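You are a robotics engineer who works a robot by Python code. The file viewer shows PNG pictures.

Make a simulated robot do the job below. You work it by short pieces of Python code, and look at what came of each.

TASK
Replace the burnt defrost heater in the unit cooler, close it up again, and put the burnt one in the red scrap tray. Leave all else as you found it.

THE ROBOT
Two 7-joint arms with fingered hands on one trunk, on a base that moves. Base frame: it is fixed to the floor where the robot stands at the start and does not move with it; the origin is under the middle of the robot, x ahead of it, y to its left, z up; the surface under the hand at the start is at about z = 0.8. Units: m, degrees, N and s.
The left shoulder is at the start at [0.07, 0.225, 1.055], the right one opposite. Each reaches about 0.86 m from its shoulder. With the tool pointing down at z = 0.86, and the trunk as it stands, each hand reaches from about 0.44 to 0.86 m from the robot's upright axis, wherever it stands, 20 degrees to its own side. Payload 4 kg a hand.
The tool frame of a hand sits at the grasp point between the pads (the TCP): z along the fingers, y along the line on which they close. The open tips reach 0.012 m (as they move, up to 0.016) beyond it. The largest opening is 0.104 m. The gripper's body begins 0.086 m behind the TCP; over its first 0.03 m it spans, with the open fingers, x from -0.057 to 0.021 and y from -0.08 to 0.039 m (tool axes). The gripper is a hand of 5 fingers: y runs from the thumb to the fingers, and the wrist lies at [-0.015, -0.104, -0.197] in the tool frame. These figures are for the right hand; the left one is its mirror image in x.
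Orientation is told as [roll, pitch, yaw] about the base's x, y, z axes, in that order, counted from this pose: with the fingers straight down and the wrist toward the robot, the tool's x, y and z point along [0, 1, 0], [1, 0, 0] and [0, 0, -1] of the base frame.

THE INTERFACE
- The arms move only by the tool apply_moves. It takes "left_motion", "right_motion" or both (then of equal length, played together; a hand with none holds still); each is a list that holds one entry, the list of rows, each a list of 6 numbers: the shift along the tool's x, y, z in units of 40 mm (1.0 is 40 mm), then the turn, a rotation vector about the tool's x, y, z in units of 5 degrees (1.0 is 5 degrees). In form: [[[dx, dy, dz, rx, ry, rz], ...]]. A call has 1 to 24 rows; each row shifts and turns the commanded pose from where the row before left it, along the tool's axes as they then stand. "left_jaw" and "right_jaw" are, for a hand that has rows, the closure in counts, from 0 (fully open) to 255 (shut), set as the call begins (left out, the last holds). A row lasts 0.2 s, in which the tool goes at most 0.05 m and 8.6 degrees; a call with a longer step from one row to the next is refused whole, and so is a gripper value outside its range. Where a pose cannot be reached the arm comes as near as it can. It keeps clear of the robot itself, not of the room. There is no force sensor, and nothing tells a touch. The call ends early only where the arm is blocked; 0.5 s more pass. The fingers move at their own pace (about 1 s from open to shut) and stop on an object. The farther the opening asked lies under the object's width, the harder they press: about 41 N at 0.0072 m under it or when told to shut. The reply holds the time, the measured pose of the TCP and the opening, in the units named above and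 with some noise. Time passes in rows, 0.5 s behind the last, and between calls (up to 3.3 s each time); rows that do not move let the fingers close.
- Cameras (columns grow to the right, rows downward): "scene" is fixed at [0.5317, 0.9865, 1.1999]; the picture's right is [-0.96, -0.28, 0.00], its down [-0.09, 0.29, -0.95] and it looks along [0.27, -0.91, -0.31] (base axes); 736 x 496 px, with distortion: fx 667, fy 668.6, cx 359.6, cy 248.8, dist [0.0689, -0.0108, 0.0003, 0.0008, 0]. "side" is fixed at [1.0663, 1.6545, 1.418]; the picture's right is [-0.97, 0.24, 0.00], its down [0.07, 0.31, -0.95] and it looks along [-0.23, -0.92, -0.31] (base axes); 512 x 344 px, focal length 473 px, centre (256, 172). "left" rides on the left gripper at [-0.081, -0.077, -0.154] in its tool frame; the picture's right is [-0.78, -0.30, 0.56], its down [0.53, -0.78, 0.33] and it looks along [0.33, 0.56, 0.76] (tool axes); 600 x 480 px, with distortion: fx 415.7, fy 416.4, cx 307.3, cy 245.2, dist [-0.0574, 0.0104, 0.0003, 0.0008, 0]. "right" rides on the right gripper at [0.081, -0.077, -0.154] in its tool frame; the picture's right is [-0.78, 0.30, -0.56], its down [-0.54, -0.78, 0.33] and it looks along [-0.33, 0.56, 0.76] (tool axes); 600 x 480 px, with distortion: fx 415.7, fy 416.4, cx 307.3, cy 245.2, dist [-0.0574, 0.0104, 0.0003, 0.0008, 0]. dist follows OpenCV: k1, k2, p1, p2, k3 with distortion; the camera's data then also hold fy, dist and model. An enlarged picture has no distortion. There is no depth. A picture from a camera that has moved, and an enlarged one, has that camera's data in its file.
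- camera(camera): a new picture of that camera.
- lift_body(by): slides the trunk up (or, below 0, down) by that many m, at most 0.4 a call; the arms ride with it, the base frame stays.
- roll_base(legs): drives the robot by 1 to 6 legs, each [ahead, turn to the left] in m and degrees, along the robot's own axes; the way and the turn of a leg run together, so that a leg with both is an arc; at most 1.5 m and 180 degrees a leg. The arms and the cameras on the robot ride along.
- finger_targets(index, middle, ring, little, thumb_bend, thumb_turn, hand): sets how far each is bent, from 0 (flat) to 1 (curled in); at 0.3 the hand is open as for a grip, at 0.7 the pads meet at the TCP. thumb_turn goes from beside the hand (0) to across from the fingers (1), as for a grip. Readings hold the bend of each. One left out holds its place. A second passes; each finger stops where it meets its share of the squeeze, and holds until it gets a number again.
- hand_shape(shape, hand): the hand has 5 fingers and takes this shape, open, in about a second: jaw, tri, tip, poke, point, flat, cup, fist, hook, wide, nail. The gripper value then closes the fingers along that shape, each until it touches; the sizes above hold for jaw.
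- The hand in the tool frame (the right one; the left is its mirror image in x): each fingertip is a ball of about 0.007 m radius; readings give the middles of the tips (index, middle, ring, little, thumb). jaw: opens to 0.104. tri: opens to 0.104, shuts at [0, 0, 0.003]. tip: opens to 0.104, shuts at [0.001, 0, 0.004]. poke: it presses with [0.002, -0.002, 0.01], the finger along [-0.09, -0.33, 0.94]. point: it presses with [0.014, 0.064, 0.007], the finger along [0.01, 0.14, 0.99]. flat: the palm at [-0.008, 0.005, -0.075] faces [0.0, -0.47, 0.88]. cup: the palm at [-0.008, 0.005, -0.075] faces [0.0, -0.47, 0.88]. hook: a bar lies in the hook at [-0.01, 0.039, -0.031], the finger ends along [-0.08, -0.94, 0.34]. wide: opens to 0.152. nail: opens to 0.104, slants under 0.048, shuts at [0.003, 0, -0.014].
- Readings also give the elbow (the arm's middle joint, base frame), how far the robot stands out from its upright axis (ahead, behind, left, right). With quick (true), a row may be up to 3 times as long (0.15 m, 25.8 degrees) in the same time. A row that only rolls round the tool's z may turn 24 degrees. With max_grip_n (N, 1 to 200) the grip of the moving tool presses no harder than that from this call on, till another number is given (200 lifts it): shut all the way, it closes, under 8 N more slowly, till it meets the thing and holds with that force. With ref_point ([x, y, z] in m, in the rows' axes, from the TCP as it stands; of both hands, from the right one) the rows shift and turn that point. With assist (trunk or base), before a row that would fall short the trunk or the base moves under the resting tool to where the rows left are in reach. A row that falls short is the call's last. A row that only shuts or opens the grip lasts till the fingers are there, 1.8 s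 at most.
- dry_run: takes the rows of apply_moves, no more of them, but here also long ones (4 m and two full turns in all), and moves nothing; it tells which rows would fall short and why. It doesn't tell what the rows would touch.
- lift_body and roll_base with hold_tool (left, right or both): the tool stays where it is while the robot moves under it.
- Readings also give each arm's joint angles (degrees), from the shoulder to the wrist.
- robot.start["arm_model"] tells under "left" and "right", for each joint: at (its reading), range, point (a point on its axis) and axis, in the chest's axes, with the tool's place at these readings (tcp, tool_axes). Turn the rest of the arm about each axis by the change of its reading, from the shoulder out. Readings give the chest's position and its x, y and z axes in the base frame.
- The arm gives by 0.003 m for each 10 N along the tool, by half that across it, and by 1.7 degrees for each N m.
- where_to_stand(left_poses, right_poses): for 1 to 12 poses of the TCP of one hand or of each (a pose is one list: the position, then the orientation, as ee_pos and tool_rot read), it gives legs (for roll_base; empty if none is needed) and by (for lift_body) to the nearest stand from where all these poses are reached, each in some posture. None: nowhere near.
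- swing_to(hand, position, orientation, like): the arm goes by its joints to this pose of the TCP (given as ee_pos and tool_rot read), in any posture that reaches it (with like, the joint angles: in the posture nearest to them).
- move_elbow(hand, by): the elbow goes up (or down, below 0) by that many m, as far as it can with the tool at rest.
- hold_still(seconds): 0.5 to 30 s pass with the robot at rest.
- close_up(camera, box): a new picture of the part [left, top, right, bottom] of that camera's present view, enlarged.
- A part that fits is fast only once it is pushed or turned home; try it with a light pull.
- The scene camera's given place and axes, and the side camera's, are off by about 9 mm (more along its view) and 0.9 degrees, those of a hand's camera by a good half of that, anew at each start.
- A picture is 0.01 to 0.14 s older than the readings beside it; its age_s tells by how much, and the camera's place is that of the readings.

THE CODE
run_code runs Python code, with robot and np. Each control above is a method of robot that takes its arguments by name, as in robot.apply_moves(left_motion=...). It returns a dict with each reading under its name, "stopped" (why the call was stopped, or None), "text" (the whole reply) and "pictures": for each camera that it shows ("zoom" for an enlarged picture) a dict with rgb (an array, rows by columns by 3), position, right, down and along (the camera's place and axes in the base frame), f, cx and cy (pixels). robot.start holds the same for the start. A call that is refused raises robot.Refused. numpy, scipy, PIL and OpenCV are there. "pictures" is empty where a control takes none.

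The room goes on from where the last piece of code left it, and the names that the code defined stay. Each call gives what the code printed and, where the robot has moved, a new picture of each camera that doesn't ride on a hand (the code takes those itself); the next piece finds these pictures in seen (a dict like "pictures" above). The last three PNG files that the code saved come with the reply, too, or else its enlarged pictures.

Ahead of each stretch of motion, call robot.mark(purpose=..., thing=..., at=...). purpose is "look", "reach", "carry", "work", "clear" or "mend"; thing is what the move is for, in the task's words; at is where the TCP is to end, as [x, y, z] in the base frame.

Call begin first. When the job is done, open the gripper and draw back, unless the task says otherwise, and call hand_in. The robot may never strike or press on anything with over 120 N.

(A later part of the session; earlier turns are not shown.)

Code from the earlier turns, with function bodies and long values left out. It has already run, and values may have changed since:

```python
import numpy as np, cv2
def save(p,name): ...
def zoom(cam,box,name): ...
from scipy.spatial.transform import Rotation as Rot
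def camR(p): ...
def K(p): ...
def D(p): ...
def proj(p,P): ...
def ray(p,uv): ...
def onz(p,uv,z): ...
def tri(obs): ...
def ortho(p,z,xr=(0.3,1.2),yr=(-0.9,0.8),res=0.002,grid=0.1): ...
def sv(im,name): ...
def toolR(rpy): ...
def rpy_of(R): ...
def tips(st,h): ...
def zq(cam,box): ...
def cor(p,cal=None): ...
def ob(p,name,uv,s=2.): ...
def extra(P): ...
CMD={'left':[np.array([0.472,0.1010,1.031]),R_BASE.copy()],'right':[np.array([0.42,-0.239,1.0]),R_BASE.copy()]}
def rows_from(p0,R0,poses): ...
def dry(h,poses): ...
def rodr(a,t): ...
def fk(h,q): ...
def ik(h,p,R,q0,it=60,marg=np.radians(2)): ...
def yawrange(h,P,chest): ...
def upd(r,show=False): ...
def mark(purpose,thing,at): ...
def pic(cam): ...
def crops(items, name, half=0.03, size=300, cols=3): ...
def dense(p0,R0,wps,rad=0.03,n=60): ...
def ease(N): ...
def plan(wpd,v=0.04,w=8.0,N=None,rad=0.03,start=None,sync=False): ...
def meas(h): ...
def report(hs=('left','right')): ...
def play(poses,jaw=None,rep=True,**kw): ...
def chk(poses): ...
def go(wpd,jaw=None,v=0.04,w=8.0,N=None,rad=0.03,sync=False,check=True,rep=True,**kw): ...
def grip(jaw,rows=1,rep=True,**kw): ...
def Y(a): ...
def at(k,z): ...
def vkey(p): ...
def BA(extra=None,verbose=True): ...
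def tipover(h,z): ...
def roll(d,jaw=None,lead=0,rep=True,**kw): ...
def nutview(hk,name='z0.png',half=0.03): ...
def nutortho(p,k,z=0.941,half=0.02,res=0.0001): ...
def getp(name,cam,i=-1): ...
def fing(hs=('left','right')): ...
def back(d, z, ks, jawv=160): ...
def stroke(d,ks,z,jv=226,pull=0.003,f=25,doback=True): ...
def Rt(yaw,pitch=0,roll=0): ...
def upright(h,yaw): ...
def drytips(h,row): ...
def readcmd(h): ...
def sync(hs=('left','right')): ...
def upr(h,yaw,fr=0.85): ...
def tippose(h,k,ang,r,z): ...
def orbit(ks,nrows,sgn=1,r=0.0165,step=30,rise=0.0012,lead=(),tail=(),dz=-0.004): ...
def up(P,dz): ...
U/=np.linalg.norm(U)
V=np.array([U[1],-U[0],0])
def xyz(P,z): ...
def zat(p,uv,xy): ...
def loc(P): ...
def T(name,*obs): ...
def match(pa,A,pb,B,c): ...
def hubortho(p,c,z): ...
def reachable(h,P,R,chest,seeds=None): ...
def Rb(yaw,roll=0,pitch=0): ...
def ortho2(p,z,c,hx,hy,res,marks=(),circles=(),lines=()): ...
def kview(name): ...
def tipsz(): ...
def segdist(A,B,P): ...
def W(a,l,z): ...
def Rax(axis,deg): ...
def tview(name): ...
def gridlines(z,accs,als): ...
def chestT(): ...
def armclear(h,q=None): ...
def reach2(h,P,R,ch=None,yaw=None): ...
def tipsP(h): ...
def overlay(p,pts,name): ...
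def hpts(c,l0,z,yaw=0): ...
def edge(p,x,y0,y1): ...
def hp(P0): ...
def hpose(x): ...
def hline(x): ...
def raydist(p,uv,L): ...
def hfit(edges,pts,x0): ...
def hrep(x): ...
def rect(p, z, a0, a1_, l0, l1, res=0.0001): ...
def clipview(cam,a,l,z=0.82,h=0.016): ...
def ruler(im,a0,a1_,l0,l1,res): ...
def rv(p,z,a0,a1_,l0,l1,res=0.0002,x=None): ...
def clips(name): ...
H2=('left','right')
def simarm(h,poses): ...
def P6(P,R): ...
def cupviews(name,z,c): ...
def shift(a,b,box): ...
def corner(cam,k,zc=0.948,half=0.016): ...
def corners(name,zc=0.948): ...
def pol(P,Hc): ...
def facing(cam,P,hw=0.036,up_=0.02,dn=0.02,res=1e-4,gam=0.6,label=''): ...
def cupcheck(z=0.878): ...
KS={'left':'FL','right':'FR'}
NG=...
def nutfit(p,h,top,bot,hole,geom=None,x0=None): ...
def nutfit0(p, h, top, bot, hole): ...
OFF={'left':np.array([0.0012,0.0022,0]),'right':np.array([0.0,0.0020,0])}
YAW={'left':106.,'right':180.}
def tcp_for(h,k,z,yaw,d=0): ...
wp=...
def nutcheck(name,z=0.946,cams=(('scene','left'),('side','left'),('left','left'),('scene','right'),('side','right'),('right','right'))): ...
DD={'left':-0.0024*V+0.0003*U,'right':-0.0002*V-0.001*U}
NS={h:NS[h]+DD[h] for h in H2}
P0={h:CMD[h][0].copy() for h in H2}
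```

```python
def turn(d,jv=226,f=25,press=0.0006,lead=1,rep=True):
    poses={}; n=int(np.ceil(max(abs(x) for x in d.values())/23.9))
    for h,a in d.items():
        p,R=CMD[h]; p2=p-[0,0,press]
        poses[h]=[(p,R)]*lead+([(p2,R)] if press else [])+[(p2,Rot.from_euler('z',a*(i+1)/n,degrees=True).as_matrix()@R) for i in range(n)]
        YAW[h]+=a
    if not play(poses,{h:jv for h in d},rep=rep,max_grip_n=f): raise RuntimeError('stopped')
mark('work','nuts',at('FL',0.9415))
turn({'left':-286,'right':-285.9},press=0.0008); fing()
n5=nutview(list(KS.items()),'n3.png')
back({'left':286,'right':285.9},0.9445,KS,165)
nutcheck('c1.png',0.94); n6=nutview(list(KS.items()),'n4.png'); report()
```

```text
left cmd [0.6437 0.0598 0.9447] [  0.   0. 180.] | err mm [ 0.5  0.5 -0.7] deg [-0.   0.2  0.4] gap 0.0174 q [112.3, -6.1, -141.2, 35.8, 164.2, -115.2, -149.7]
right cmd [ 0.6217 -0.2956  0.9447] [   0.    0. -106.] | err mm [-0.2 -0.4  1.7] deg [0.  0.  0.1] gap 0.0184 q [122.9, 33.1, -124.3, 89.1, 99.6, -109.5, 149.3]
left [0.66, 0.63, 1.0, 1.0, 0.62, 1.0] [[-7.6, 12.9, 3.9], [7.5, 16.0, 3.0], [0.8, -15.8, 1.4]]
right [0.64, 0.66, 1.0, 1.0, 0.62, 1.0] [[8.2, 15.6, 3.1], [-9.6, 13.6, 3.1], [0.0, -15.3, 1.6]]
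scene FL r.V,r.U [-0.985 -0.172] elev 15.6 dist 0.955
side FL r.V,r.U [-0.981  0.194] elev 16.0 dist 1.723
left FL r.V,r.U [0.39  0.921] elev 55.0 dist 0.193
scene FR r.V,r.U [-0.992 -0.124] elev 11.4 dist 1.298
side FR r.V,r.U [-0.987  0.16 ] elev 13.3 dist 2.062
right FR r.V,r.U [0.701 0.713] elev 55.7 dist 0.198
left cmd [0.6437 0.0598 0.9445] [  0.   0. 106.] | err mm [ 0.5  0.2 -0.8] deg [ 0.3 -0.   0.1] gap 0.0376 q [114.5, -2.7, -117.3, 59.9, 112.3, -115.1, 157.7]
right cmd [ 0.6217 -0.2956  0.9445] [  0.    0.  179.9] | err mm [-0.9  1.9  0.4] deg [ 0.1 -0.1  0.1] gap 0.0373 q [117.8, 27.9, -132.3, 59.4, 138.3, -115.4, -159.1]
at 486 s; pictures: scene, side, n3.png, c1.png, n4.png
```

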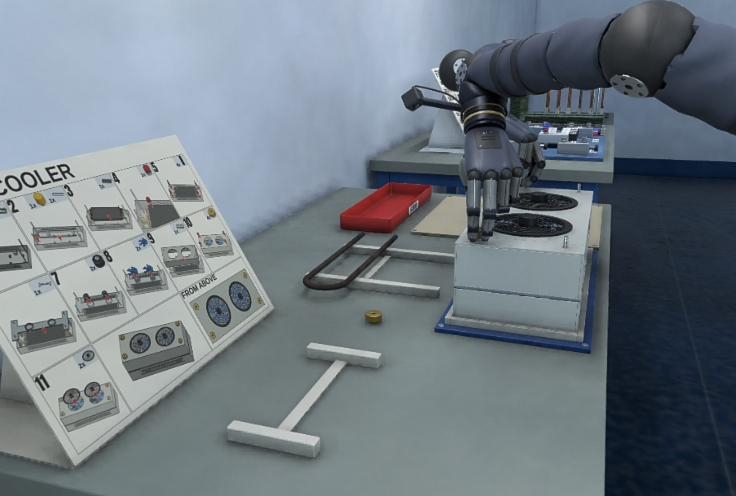

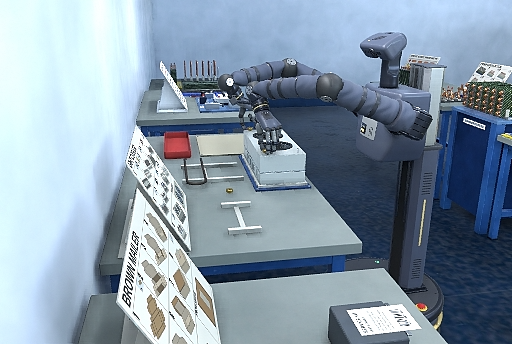

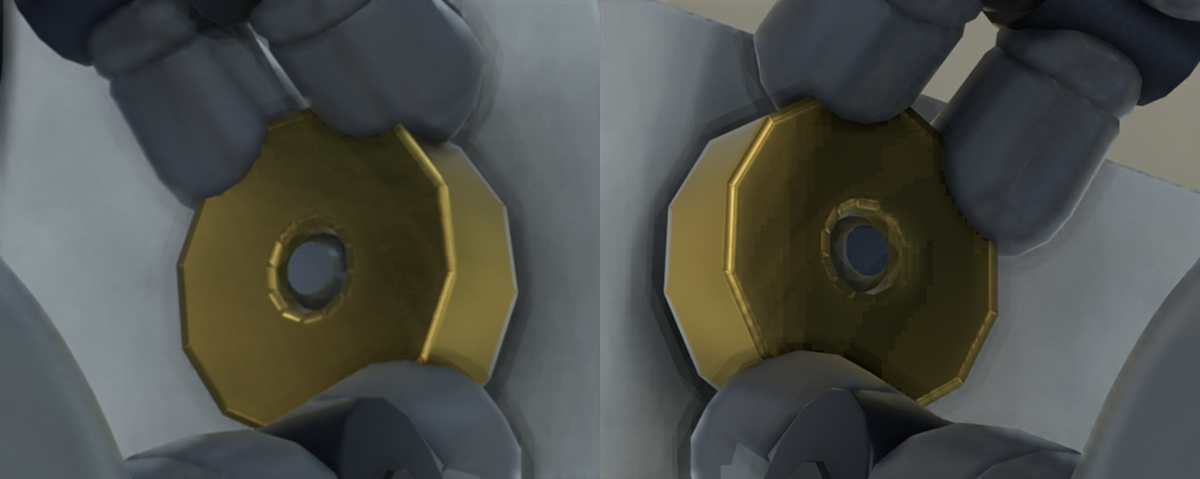

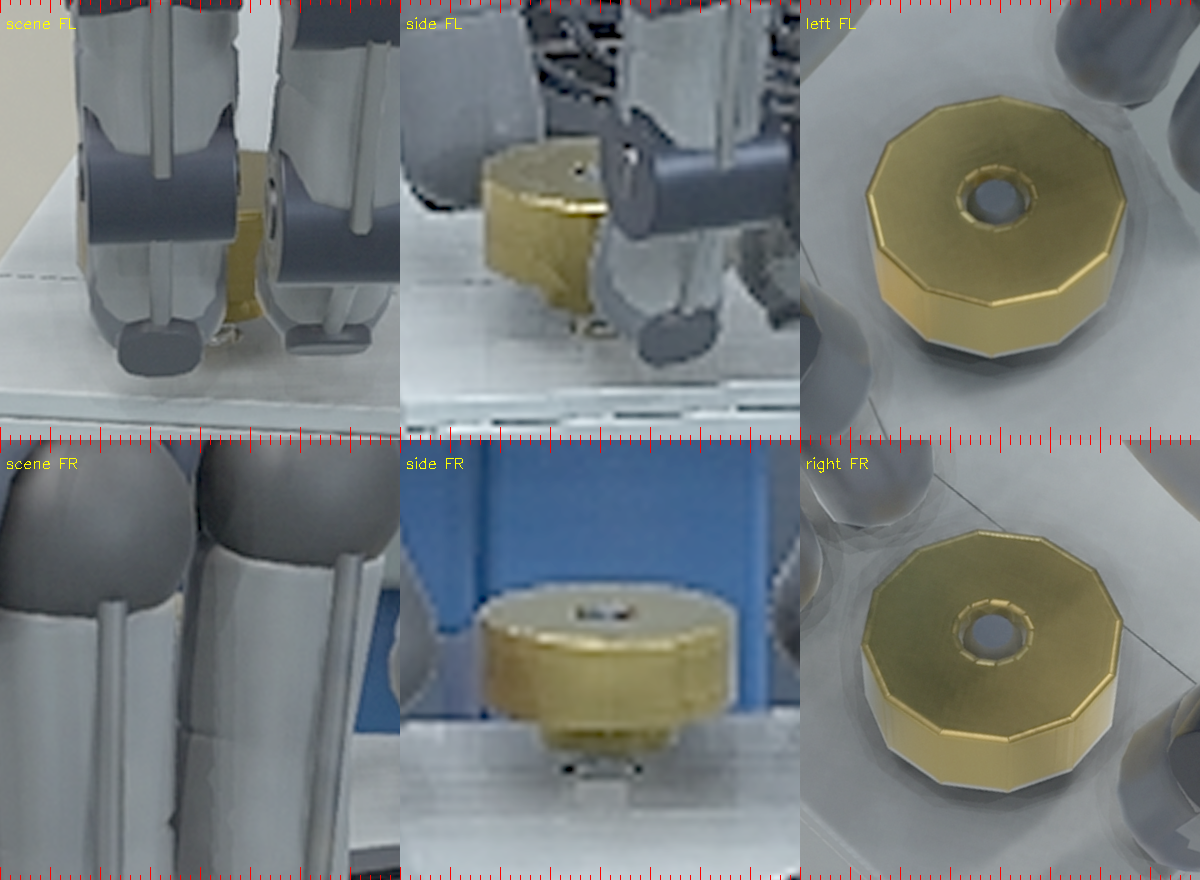

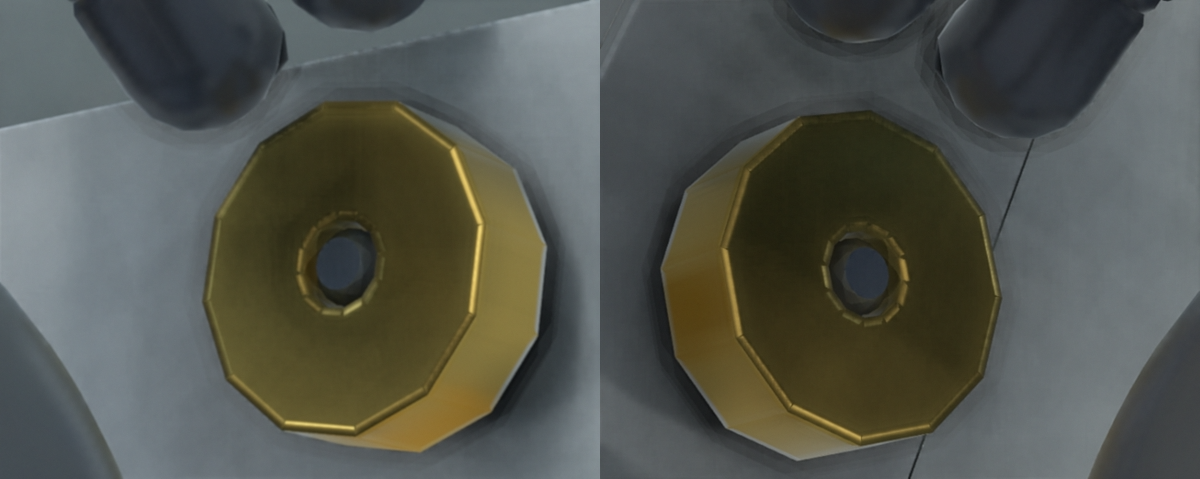

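```python
A={'left':286,'right':285.9}; neg=lambda d:{h:-a for h,a in d.items()}
for h in H2: CMD[h]=CMD[h]
play({h:[(at(KS[h],0.9433),CMD[h][1])] for h in H2},rep=False)
for z in (0.9425,0.9418,0.9412):
    turn(neg(A),press=0); n5=nutview(list(KS.items()),'n3.png')
    back(A,z,KS,165)
nutcheck('c1.png',0.94); n6=nutview(list(KS.items()),'n4.png'); report()
```

```text
left cmd [0.6437 0.0598 0.9433] [  0.   0. 180.] | err mm [ 1.1  0.9 -0.9] deg [-0.2  0.1 -0.1] gap 0.0161 q [111.8, -6.0, -140.2, 35.6, 163.2, -115.3, -149.9]
right cmd [ 0.6217 -0.2956  0.9433] [   0.    0. -106.] | err mm [-0.5 -0.7  1.9] deg [ 0.   0.1 -0.2] gap 0.0157 q [121.9, 33.4, -123.1, 88.8, 98.9, -110.3, 149.4]
left cmd [0.6437 0.0598 0.9425] [  0.   0. 180.] | err mm [1.8 1.2 0.1] deg [ 0.1 -0.1  0.1] gap 0.0174 q [111.8, -5.8, -140.0, 36.1, 162.8, -114.7, -149.6]
right cmd [ 0.6217 -0.2956  0.9425] [   0.    0. -106.] | err mm [-3.1  2.4 -0.4] deg [0.1 0.2 0.1] gap 0.0152 q [121.8, 33.4, -123.4, 89.3, 99.1, -109.9, 149.8]
left cmd [0.6437 0.0598 0.9418] [  0.   0. 180.] | err mm [0.7 1.9 0.8] deg [ 0.   0.  -0.1] gap 0.0165 q [111.5, -5.7, -139.1, 35.5, 162.1, -115.4, -149.5]
right cmd [ 0.6217 -0.2956  0.9418] [   0.    0. -106.] | err mm [-3.   1.2 -0.5] deg [-0.1  0.  -0.2] gap 0.0153 q [121.2, 33.8, -122.0, 89.2, 98.3, -110.9, 150.0]
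scene FL r.V,r.U [-0.985 -0.172] elev 15.6 dist 0.955
side FL r.V,r.U [-0.981  0.194] elev 16.0 dist 1.723
left FL r.V,r.U [0.373 0.928] elev 54.4 dist 0.19
scene FR r.V,r.U [-0.992 -0.124] elev 11.4 dist 1.298
side FR r.V,r.U [-0.987  0.16 ] elev 13.3 dist 2.062
right FR r.V,r.U [0.704 0.71 ] elev 55.3 dist 0.196
left cmd [0.6437 0.0598 0.9412] [  0.   0. 106.] | err mm [0.7 0.7 0.1] deg [-0.1  0.2  0.1] gap 0.0375 q [113.7, -2.3, -116.6, 60.2, 111.6, -115.1, 158.0]
right cmd [ 0.6217 -0.2956  0.9412] [  0.    0.  179.9] | err mm [-1.2  0.3  0.5] deg [ 0.1 -0.1 -0.1] gap 0.0375 q [117.2, 28.4, -131.2, 59.8, 137.7, -115.2, -158.3]
at 515 s; pictures: scene, side, n3.png, c1.png, n4.png
```

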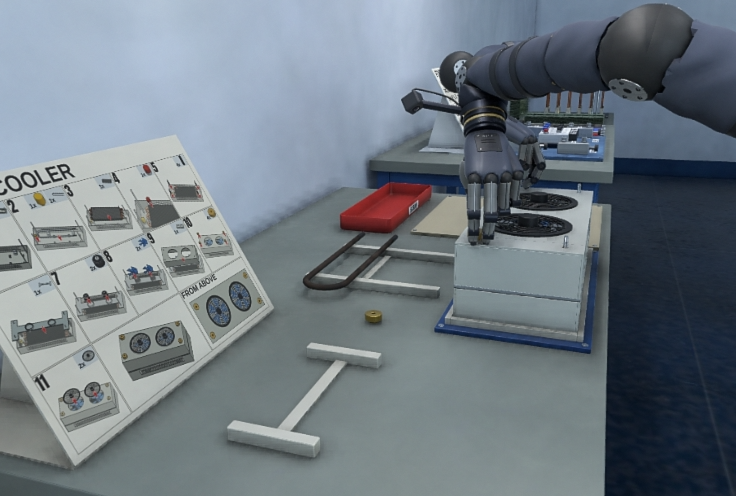

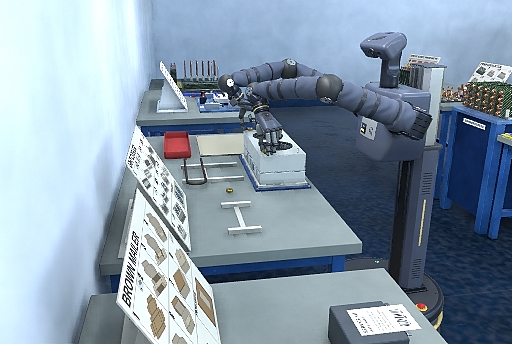

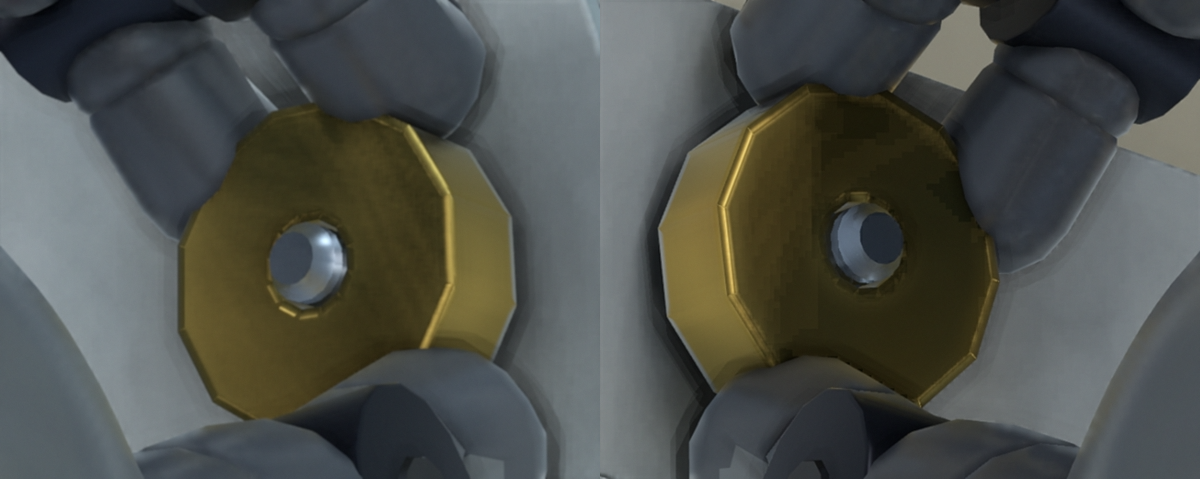

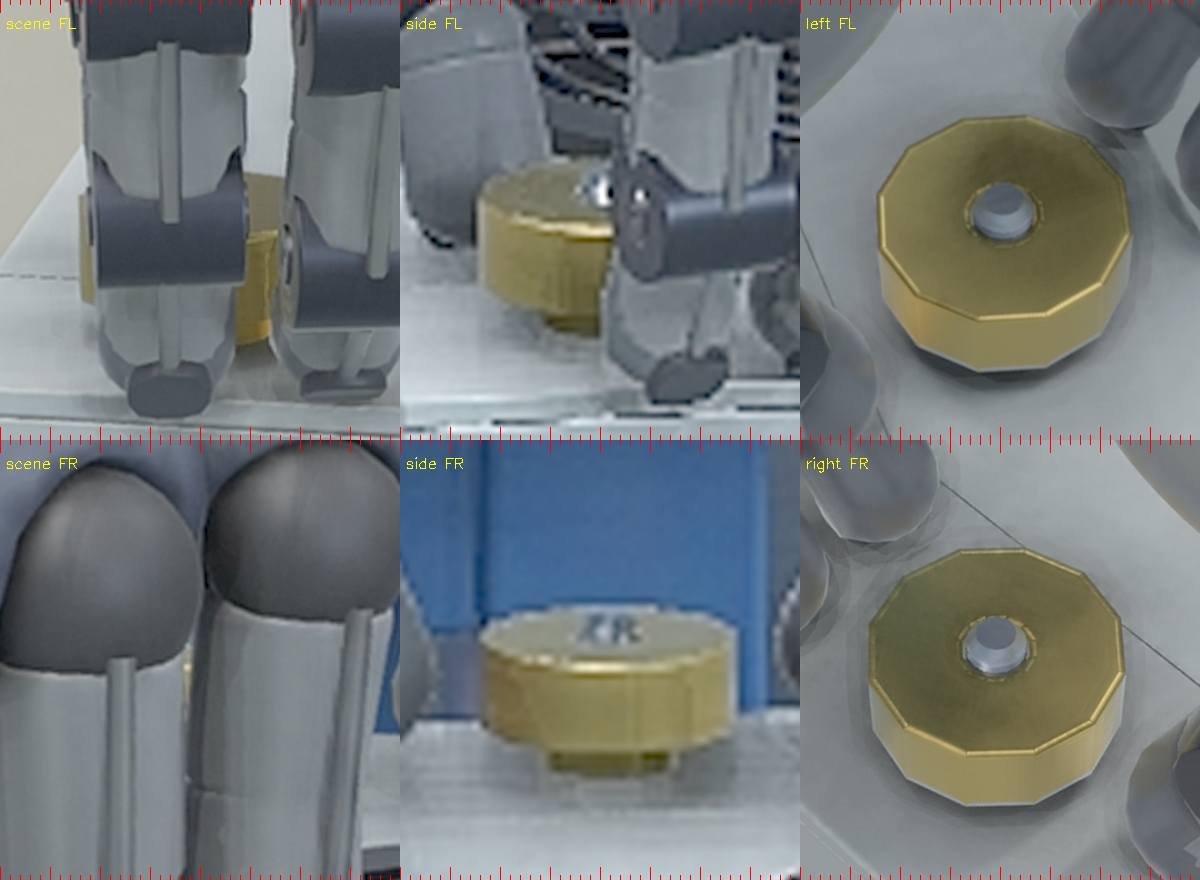

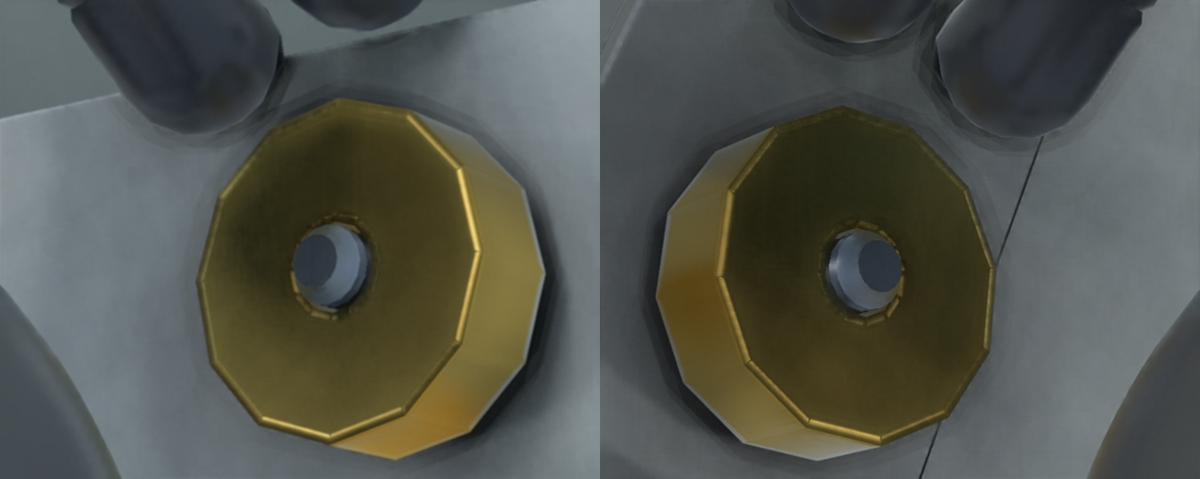

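```python
def both(name,a,b): sv(np.vstack([np.hstack([z['rgb'] for z in a]),np.hstack([z['rgb'] for z in b])]).astype(np.uint8),name)
turn({'left':-191,'right':-191},jv=229,press=0); na=nutview(list(KS.items()),'n3.png')
turn({'left':-95,'right':-94.9},jv=229,press=0,lead=0); nb=nutview(list(KS.items()),'n3.png'); both('n3.png',na,nb); fing()
nutcheck('c1.png',0.94)
```

```text
left cmd [0.6437 0.0598 0.9412] [  0.   0. -85.] | err mm [1.  0.3 0. ] deg [ 0.  -0.5 -0.2] gap 0.014 q [94.8, 33.6, -82.6, 84.6, 113.6, -69.3, -35.7]
right cmd [ 0.6217 -0.2956  0.9412] [  0.    0.  -11.1] | err mm [-0.6 -0.7  0.1] deg [ 0.2 -0.4 -0.3] gap 0.0146 q [129.1, 62.5, -121.3, 116.3, 73.3, -69.0, 67.2]
left cmd [0.6437 0.0598 0.9412] [  0.   0. 180.] | err mm [ 1.1  0.7 -0.1] deg [-0.2 -0.   0.4] gap 0.0148 q [111.5, -5.6, -139.1, 35.5, 162.4, -115.2, -149.1]
right cmd [ 0.6217 -0.2956  0.9412] [   0.    0. -106.] | err mm [-2.8  1.1  1.5] deg [-0.2 -0.3  0.1] gap 0.015 q [122.8, 33.1, -124.3, 89.5, 99.5, -109.3, 149.8]
left [0.65, 0.65, 1.0, 1.0, 0.62, 1.0] [[-8.5, 14.3, 4.0], [9.7, 14.1, 3.9], [-0.1, -15.3, 2.5]]
right [0.64, 0.67, 1.0, 1.0, 0.62, 1.0] [[10.9, 13.7, 4.0], [-8.5, 13.0, 2.3], [2.8, -15.6, 1.3]]
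scene FL r.V,r.U [-0.985 -0.172] elev 15.6 dist 0.955
side FL r.V,r.U [-0.981  0.194] elev 16.0 dist 1.723
left FL r.V,r.U [-0.786  0.618] elev 54.6 dist 0.19
scene FR r.V,r.U [-0.992 -0.124] elev 11.4 dist 1.298
side FR r.V,r.U [-0.987  0.16 ] elev 13.3 dist 2.062
right FR r.V,r.U [-0.525  0.851] elev 55.8 dist 0.194
at 520 s; pictures: scene, side, n3.png, c1.png
```

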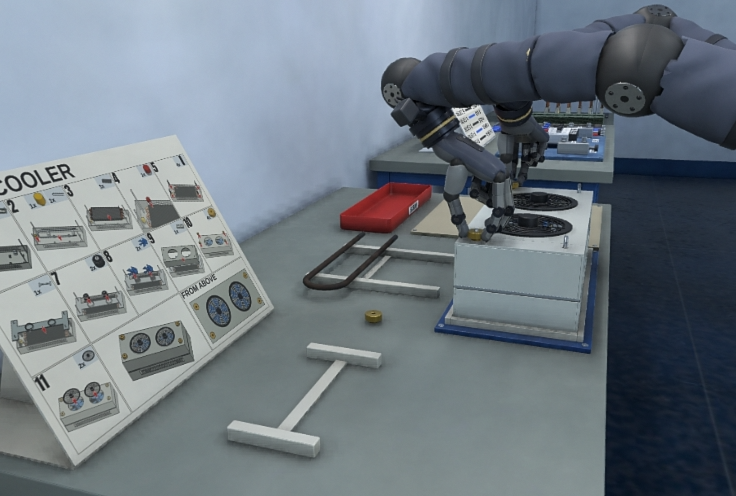

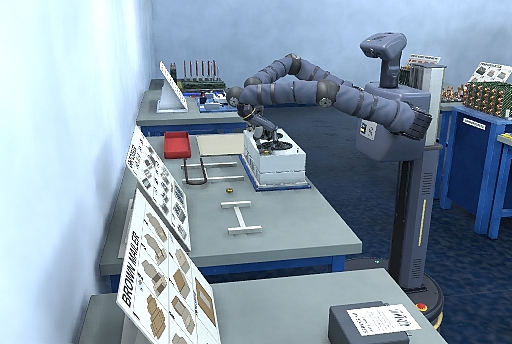

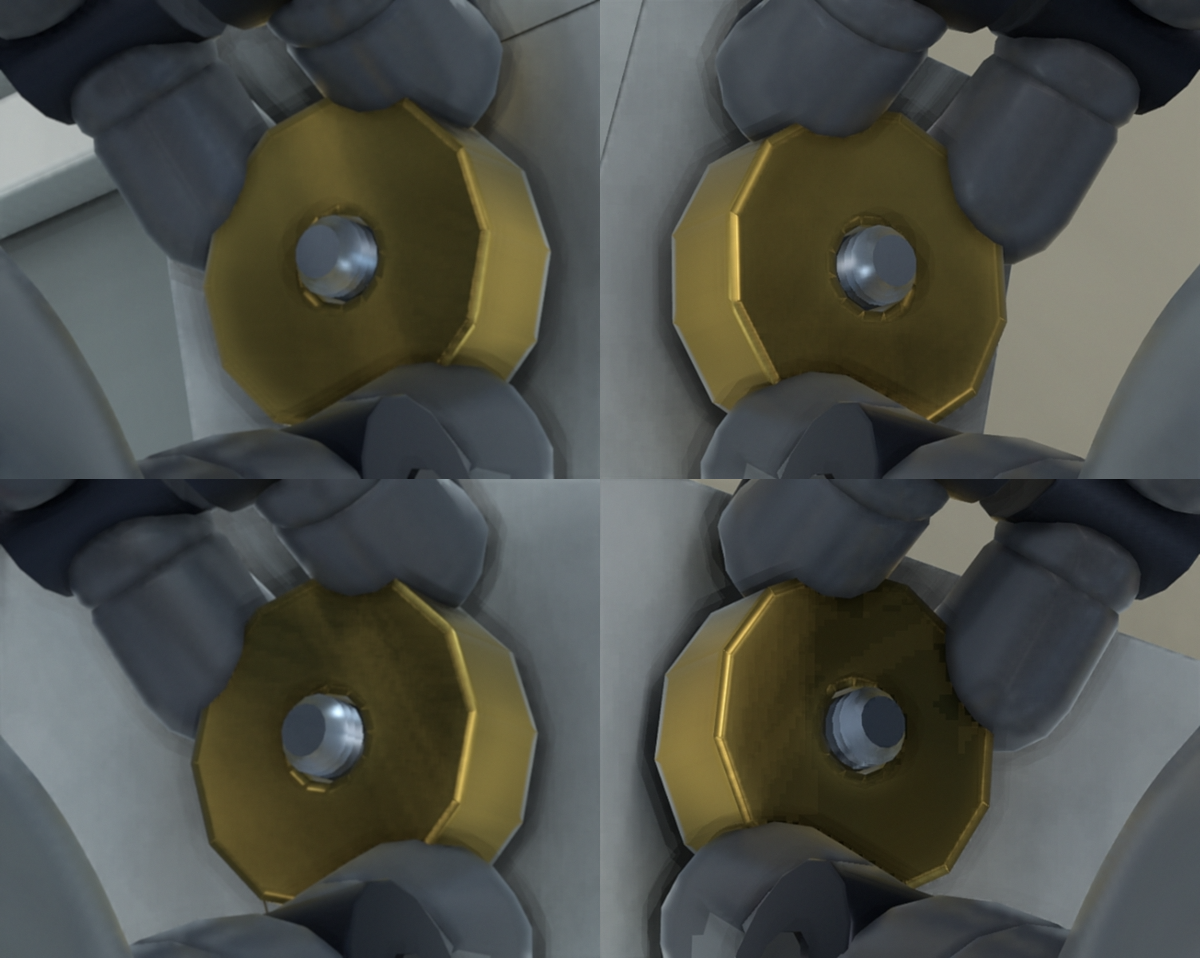

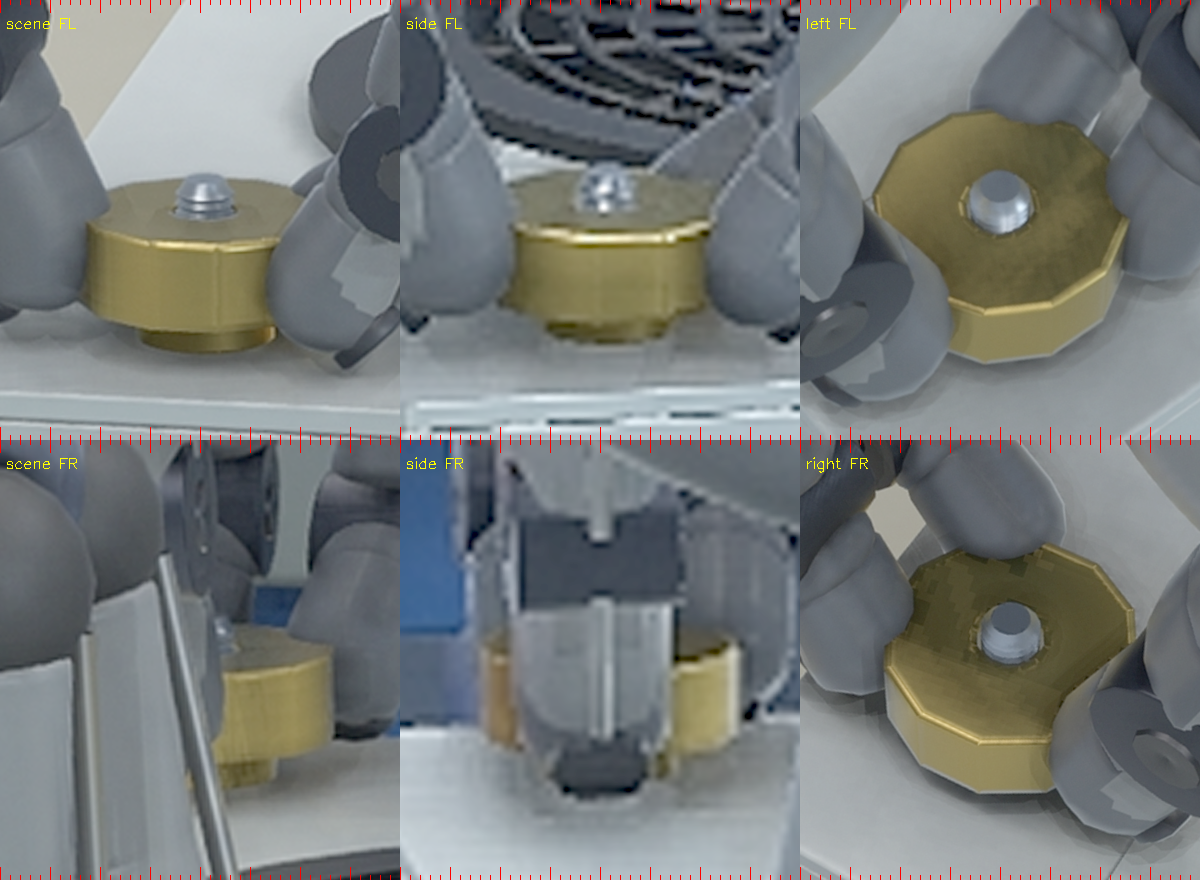

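```python
def topview(h,z=0.9412):
    p=zq(h,[240,270,370,374]); c=cor(p); q=loc(at(KS[h],z))
    im=rect(p,z,q[0]-0.018,q[0]+0.018,q[1]-0.018,q[1]+0.018,0.0001)[:360,:360]; return np.ascontiguousarray(im)
def nutangle(im):
    # angle (mod 30) of the top face's outline, from edge directions near its rim
    g=cv2.GaussianBlur(im.astype(np.float32),(0,0),1.2); gold=(g[...,0]-g[...,2])
    lum=g.mean(2); out=0
    m=(gold>18).astype(np.uint8); m=cv2.dilate(m,np.ones((5,5),np.uint8))
    yy,xx=np.mgrid[:360,:360]; r=np.hypot(xx-180,yy-180); ring=(r>105)&(r<150)&(m>0)
    for ch in (gold,lum):
        gx=cv2.Sobel(ch,cv2.CV_32F,1,0,ksize=5); gy=cv2.Sobel(ch,cv2.CV_32F,0,1,ksize=5); w=np.minimum(np.hypot(gx,gy),600)**2
        out+=(w*np.exp(12j*np.arctan2(-gy,gx)))[ring].sum()/w[ring].sum()
    return round(np.degrees(np.angle(out))/12%30,1),round(abs(out)/2,2)
TV=[]
def look():
    t=[topview(h) for h in H2]; TV.append(t); print('yaw',dict(YAW),'nut',[nutangle(i) for i in t],'twist',[round(float(Rot.from_matrix(meas(h)[1]@CMD[h][1].T).as_rotvec(degrees=True)[2]),1) for h in H2])
def sheet(name): sv(np.vstack([np.hstack([t[i] for t in TV[-5:]]) for i in (0,1)]),name)
look()
back({'left':167,'right':167},0.9408,KS,165); look()
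turn({'left':-71,'right':-47},jv=231,press=0,rep=False); look()
turn({'left':-20,'right':-20},jv=231,press=0,lead=0); look(); sheet('c1.png')
```

```text
yaw {'left': -180.0, 'right': -106.0} nut [(np.float32(0.0), np.float32(0.45)), (np.float32(1.5), np.float32(0.29))] twist [0.4, 0.1]
yaw {'left': -13.0, 'right': 61.0} nut [(np.float32(28.6), np.float32(0.52)), (np.float32(2.8), np.float32(0.54))] twist [0.0, -0.2]
yaw {'left': -84.0, 'right': 14.0} nut [(np.float32(15.1), np.float32(0.38)), (np.float32(8.4), np.float32(0.46))] twist [0.3, -0.0]
left cmd [0.6437 0.0598 0.9408] [   0.    0. -104.] | err mm [-1.6 -0.8 -0.3] deg [-0.1  0.1  0.4] gap 0.014 q [95.2, 28.6, -83.8, 74.5, 123.3, -79.0, -57.5]
right cmd [ 0.6217 -0.2956  0.9408] [ 0.  0. -6.] | err mm [-0.2 -0.2  1.1] deg [ 0.1 -0.2  0.3] gap 0.0136 q [115.9, 66.5, -105.5, 116.0, 71.8, -71.9, 58.4]
yaw {'left': -104.0, 'right': -6.0} nut [(np.float32(21.6), np.float32(0.4)), (np.float32(8.7), np.float32(0.36))] twist [0.4, 0.3]
at 527 s; pictures: scene, side, c1.png
```

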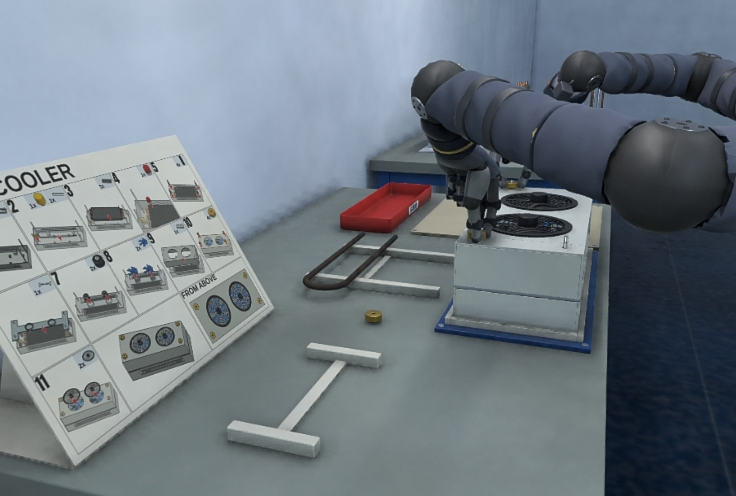

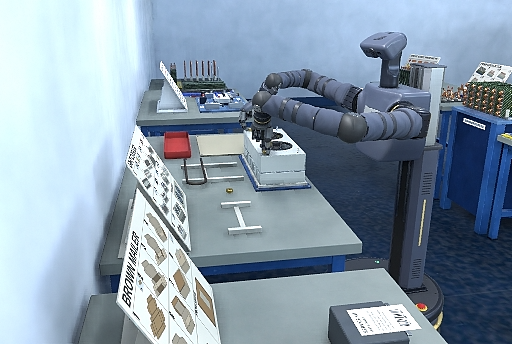

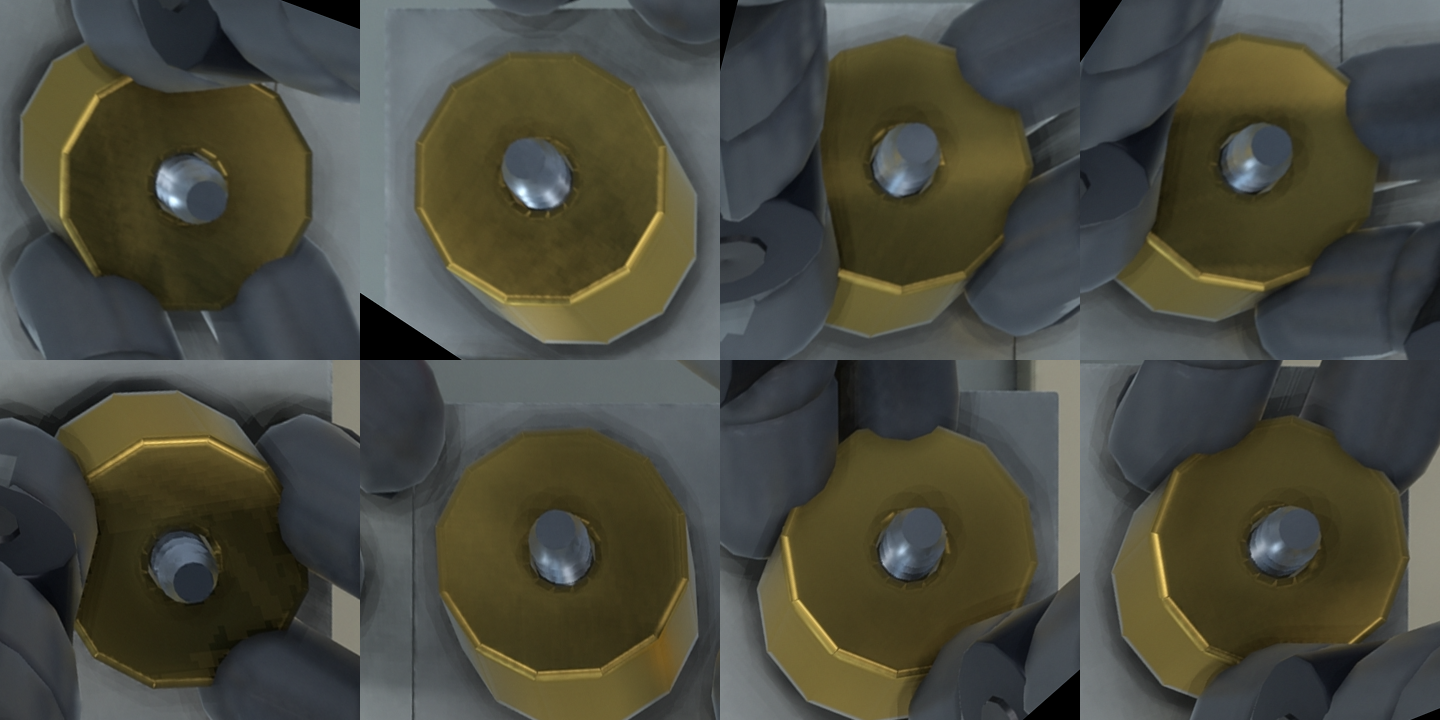

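```python
turn({'left':-22,'right':-14},jv=231,press=0,lead=0); look()
a0,a1_=nutangle(TV[-2][0])[0],nutangle(TV[-1][0])[0]; moved=-((a0-a1_+3)%30-3); print('left moved',moved)
if moved<-8:
    turn({'left':-22},jv=231,press=0,lead=0); look()
sheet('c1.png'); nutcheck('c2.png',0.94)
```

```text
left cmd [0.6437 0.0598 0.9408] [   0.    0. -126.] | err mm [-1.7  0.   0.7] deg [-0.   0.3  0.4] gap 0.0149 q [95.3, 20.6, -84.0, 61.5, 127.8, -94.2, -79.8]
right cmd [ 0.6217 -0.2956  0.9408] [  0.   0. -20.] | err mm [-0.4  0.2  1.1] deg [-0.3 -0.1 -0. ] gap 0.0144 q [117.2, 62.2, -107.3, 116.5, 68.4, -80.3, 75.2]
yaw {'left': -126.0, 'right': -20.0} nut [(np.float32(0.5), np.float32(0.36)), (np.float32(25.8), np.float32(0.25))] twist [0.4, -0.0]
left moved -21.1
left cmd [0.6437 0.0598 0.9408] [   0.    0. -148.] | err mm [ 0.5 -0.9  0.2] deg [0.1 0.3 0.6] gap 0.0142 q [95.2, 11.7, -83.0, 48.7, 125.4, -109.7, -100.7]
yaw {'left': -148.0, 'right': -20.0} nut [(np.float32(12.7), np.float32(0.4)), (np.float32(25.2), np.float32(0.39))] twist [0.6, -0.0]
scene FL r.V,r.U [-0.985 -0.172] elev 15.6 dist 0.955
side FL r.V,r.U [-0.981  0.194] elev 16.0 dist 1.723
left FL r.V,r.U [-0.993  0.117] elev 54.6 dist 0.189
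scene FR r.V,r.U [-0.992 -0.124] elev 11.4 dist 1.298
side FR r.V,r.U [-0.987  0.16 ] elev 13.3 dist 2.062
right FR r.V,r.U [-0.892 -0.451] elev 55.1 dist 0.194
at 529 s; pictures: scene, side, c1.png, c2.png
```

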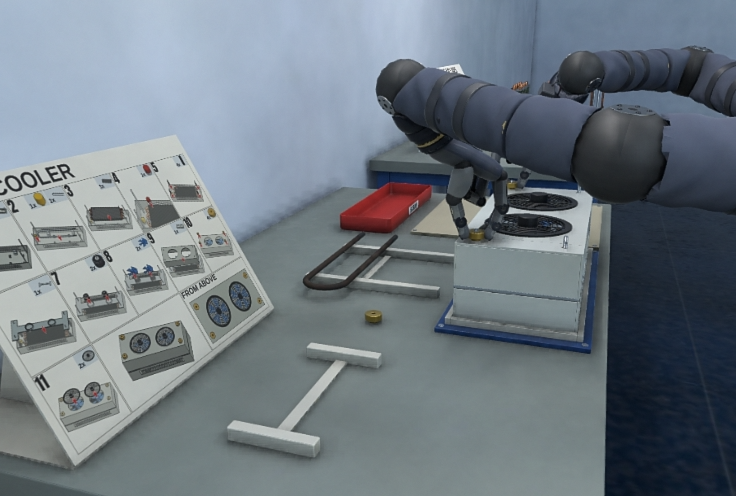

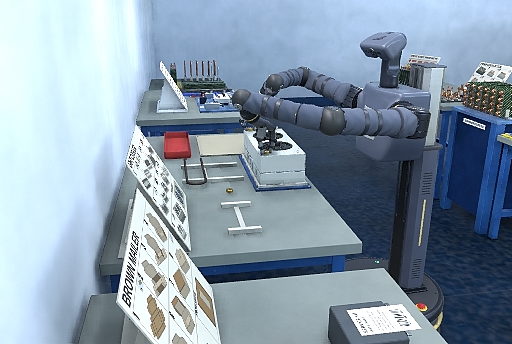

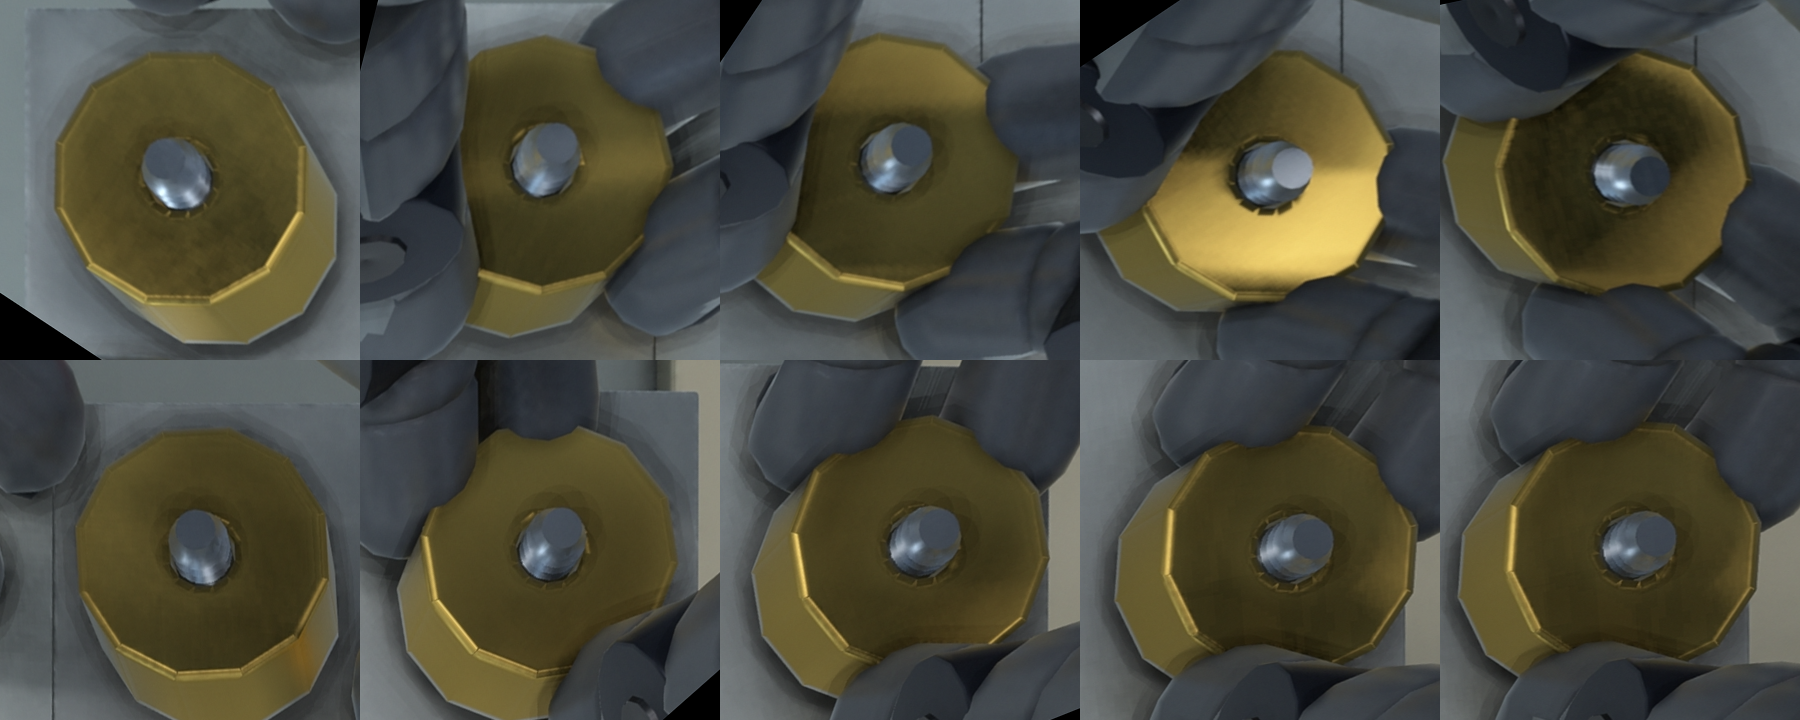

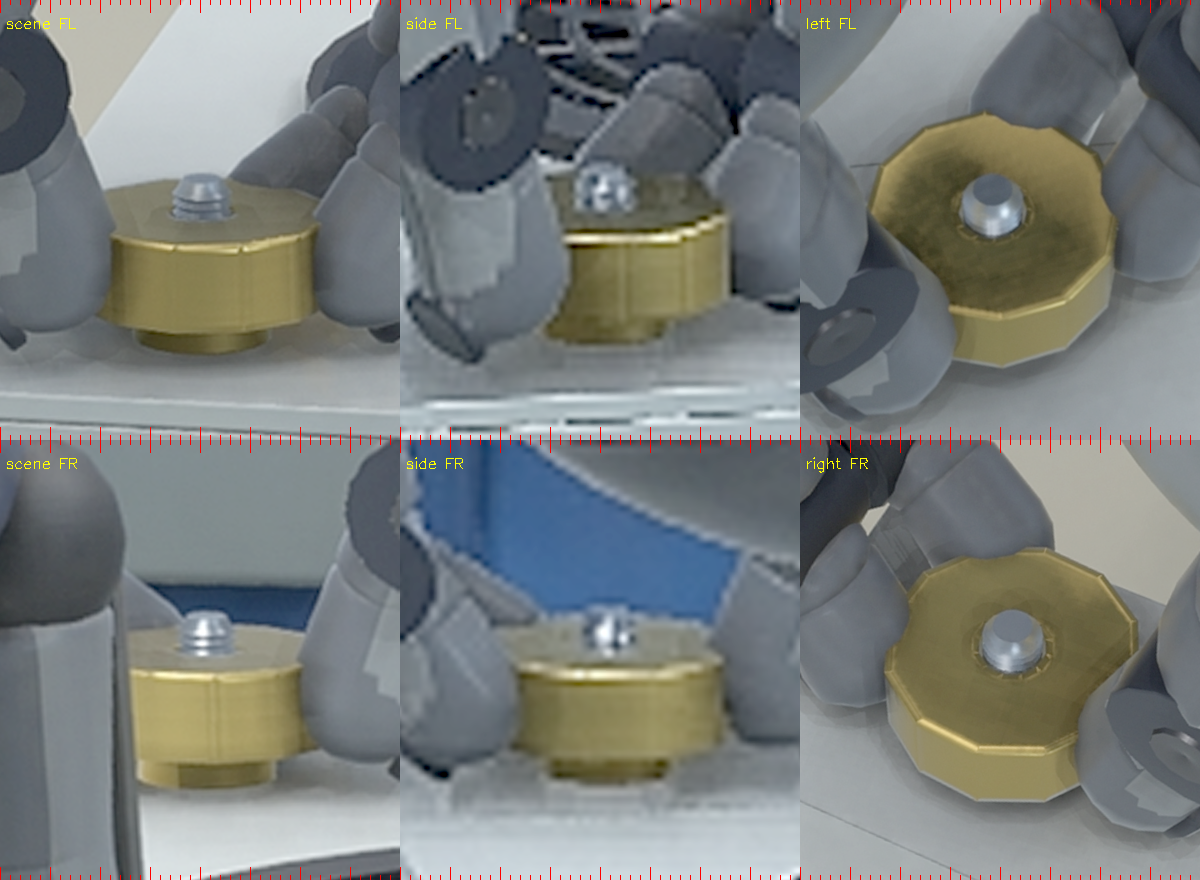

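```python
turn({'left':-17,'right':-69},jv=231,press=0,lead=0); look()
turn({'left':-15,'right':-15},jv=231,press=0,lead=0); look()
sheet('c1.png'); nutcheck('c2.png',0.94); fing()
```

```text
left cmd [0.6437 0.0598 0.9408] [   0.    0. -165.] | err mm [-5.5 -7.4  3.9] deg [-0.1  0.2 -0.1] gap 0.0059 q [101.6, 4.5, -100.1, 40.4, 135.7, -115.2, -121.8]
right cmd [ 0.6217 -0.2956  0.9408] [  0.   0. -89.] | err mm [-5.5 -1.6  0.6] deg [-0.4  0.1 -0.4] gap 0.0082 q [121.6, 38.1, -119.4, 97.4, 89.3, -108.0, 138.2]
yaw {'left': -165.0, 'right': -89.0} nut [(np.float32(9.4), np.float32(0.38)), (np.float32(12.8), np.float32(0.52))] twist [-0.1, -0.4]
left cmd [0.6437 0.0598 0.9408] [  0.   0. 180.] | err mm [-4.6 -7.2  5.4] deg [-0.4 -0.2 -0.3] gap 0.0078 q [111.9, -6.1, -139.2, 36.2, 163.1, -114.9, -149.2]
right cmd [ 0.6217 -0.2956  0.9408] [   0.    0. -104.] | err mm [-6.8 -2.8  2.2] deg [-0.5  0.1 -0.1] gap 0.01 q [122.1, 33.9, -123.5, 90.5, 98.0, -109.7, 148.4]
yaw {'left': -180.0, 'right': -104.0} nut [(np.float32(9.1), np.float32(0.42)), (np.float32(14.0), np.float32(0.48))] twist [-0.3, -0.1]
scene FL r.V,r.U [-0.985 -0.172] elev 15.6 dist 0.955
side FL r.V,r.U [-0.981  0.194] elev 16.0 dist 1.723
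left FL r.V,r.U [-0.779  0.627] elev 57.6 dist 0.189
scene FR r.V,r.U [-0.992 -0.124] elev 11.4 dist 1.298
side FR r.V,r.U [-0.987  0.16 ] elev 13.3 dist 2.062
right FR r.V,r.U [-0.543  0.839] elev 56.8 dist 0.191
left [0.67, 0.68, 0.97, 0.98, 0.65, 1.0] [[-10.2, 10.6, 4.8], [7.9, 9.1, 3.7], [7.0, -2.8, -2.5]]
right [0.67, 0.68, 0.97, 0.98, 0.66, 1.0] [[8.6, 11.1, 4.3], [-9.1, 11.0, 3.0], [-7.3, -6.3, 0.3]]
at 531 s; pictures: scene, side, c1.png, c2.png
```

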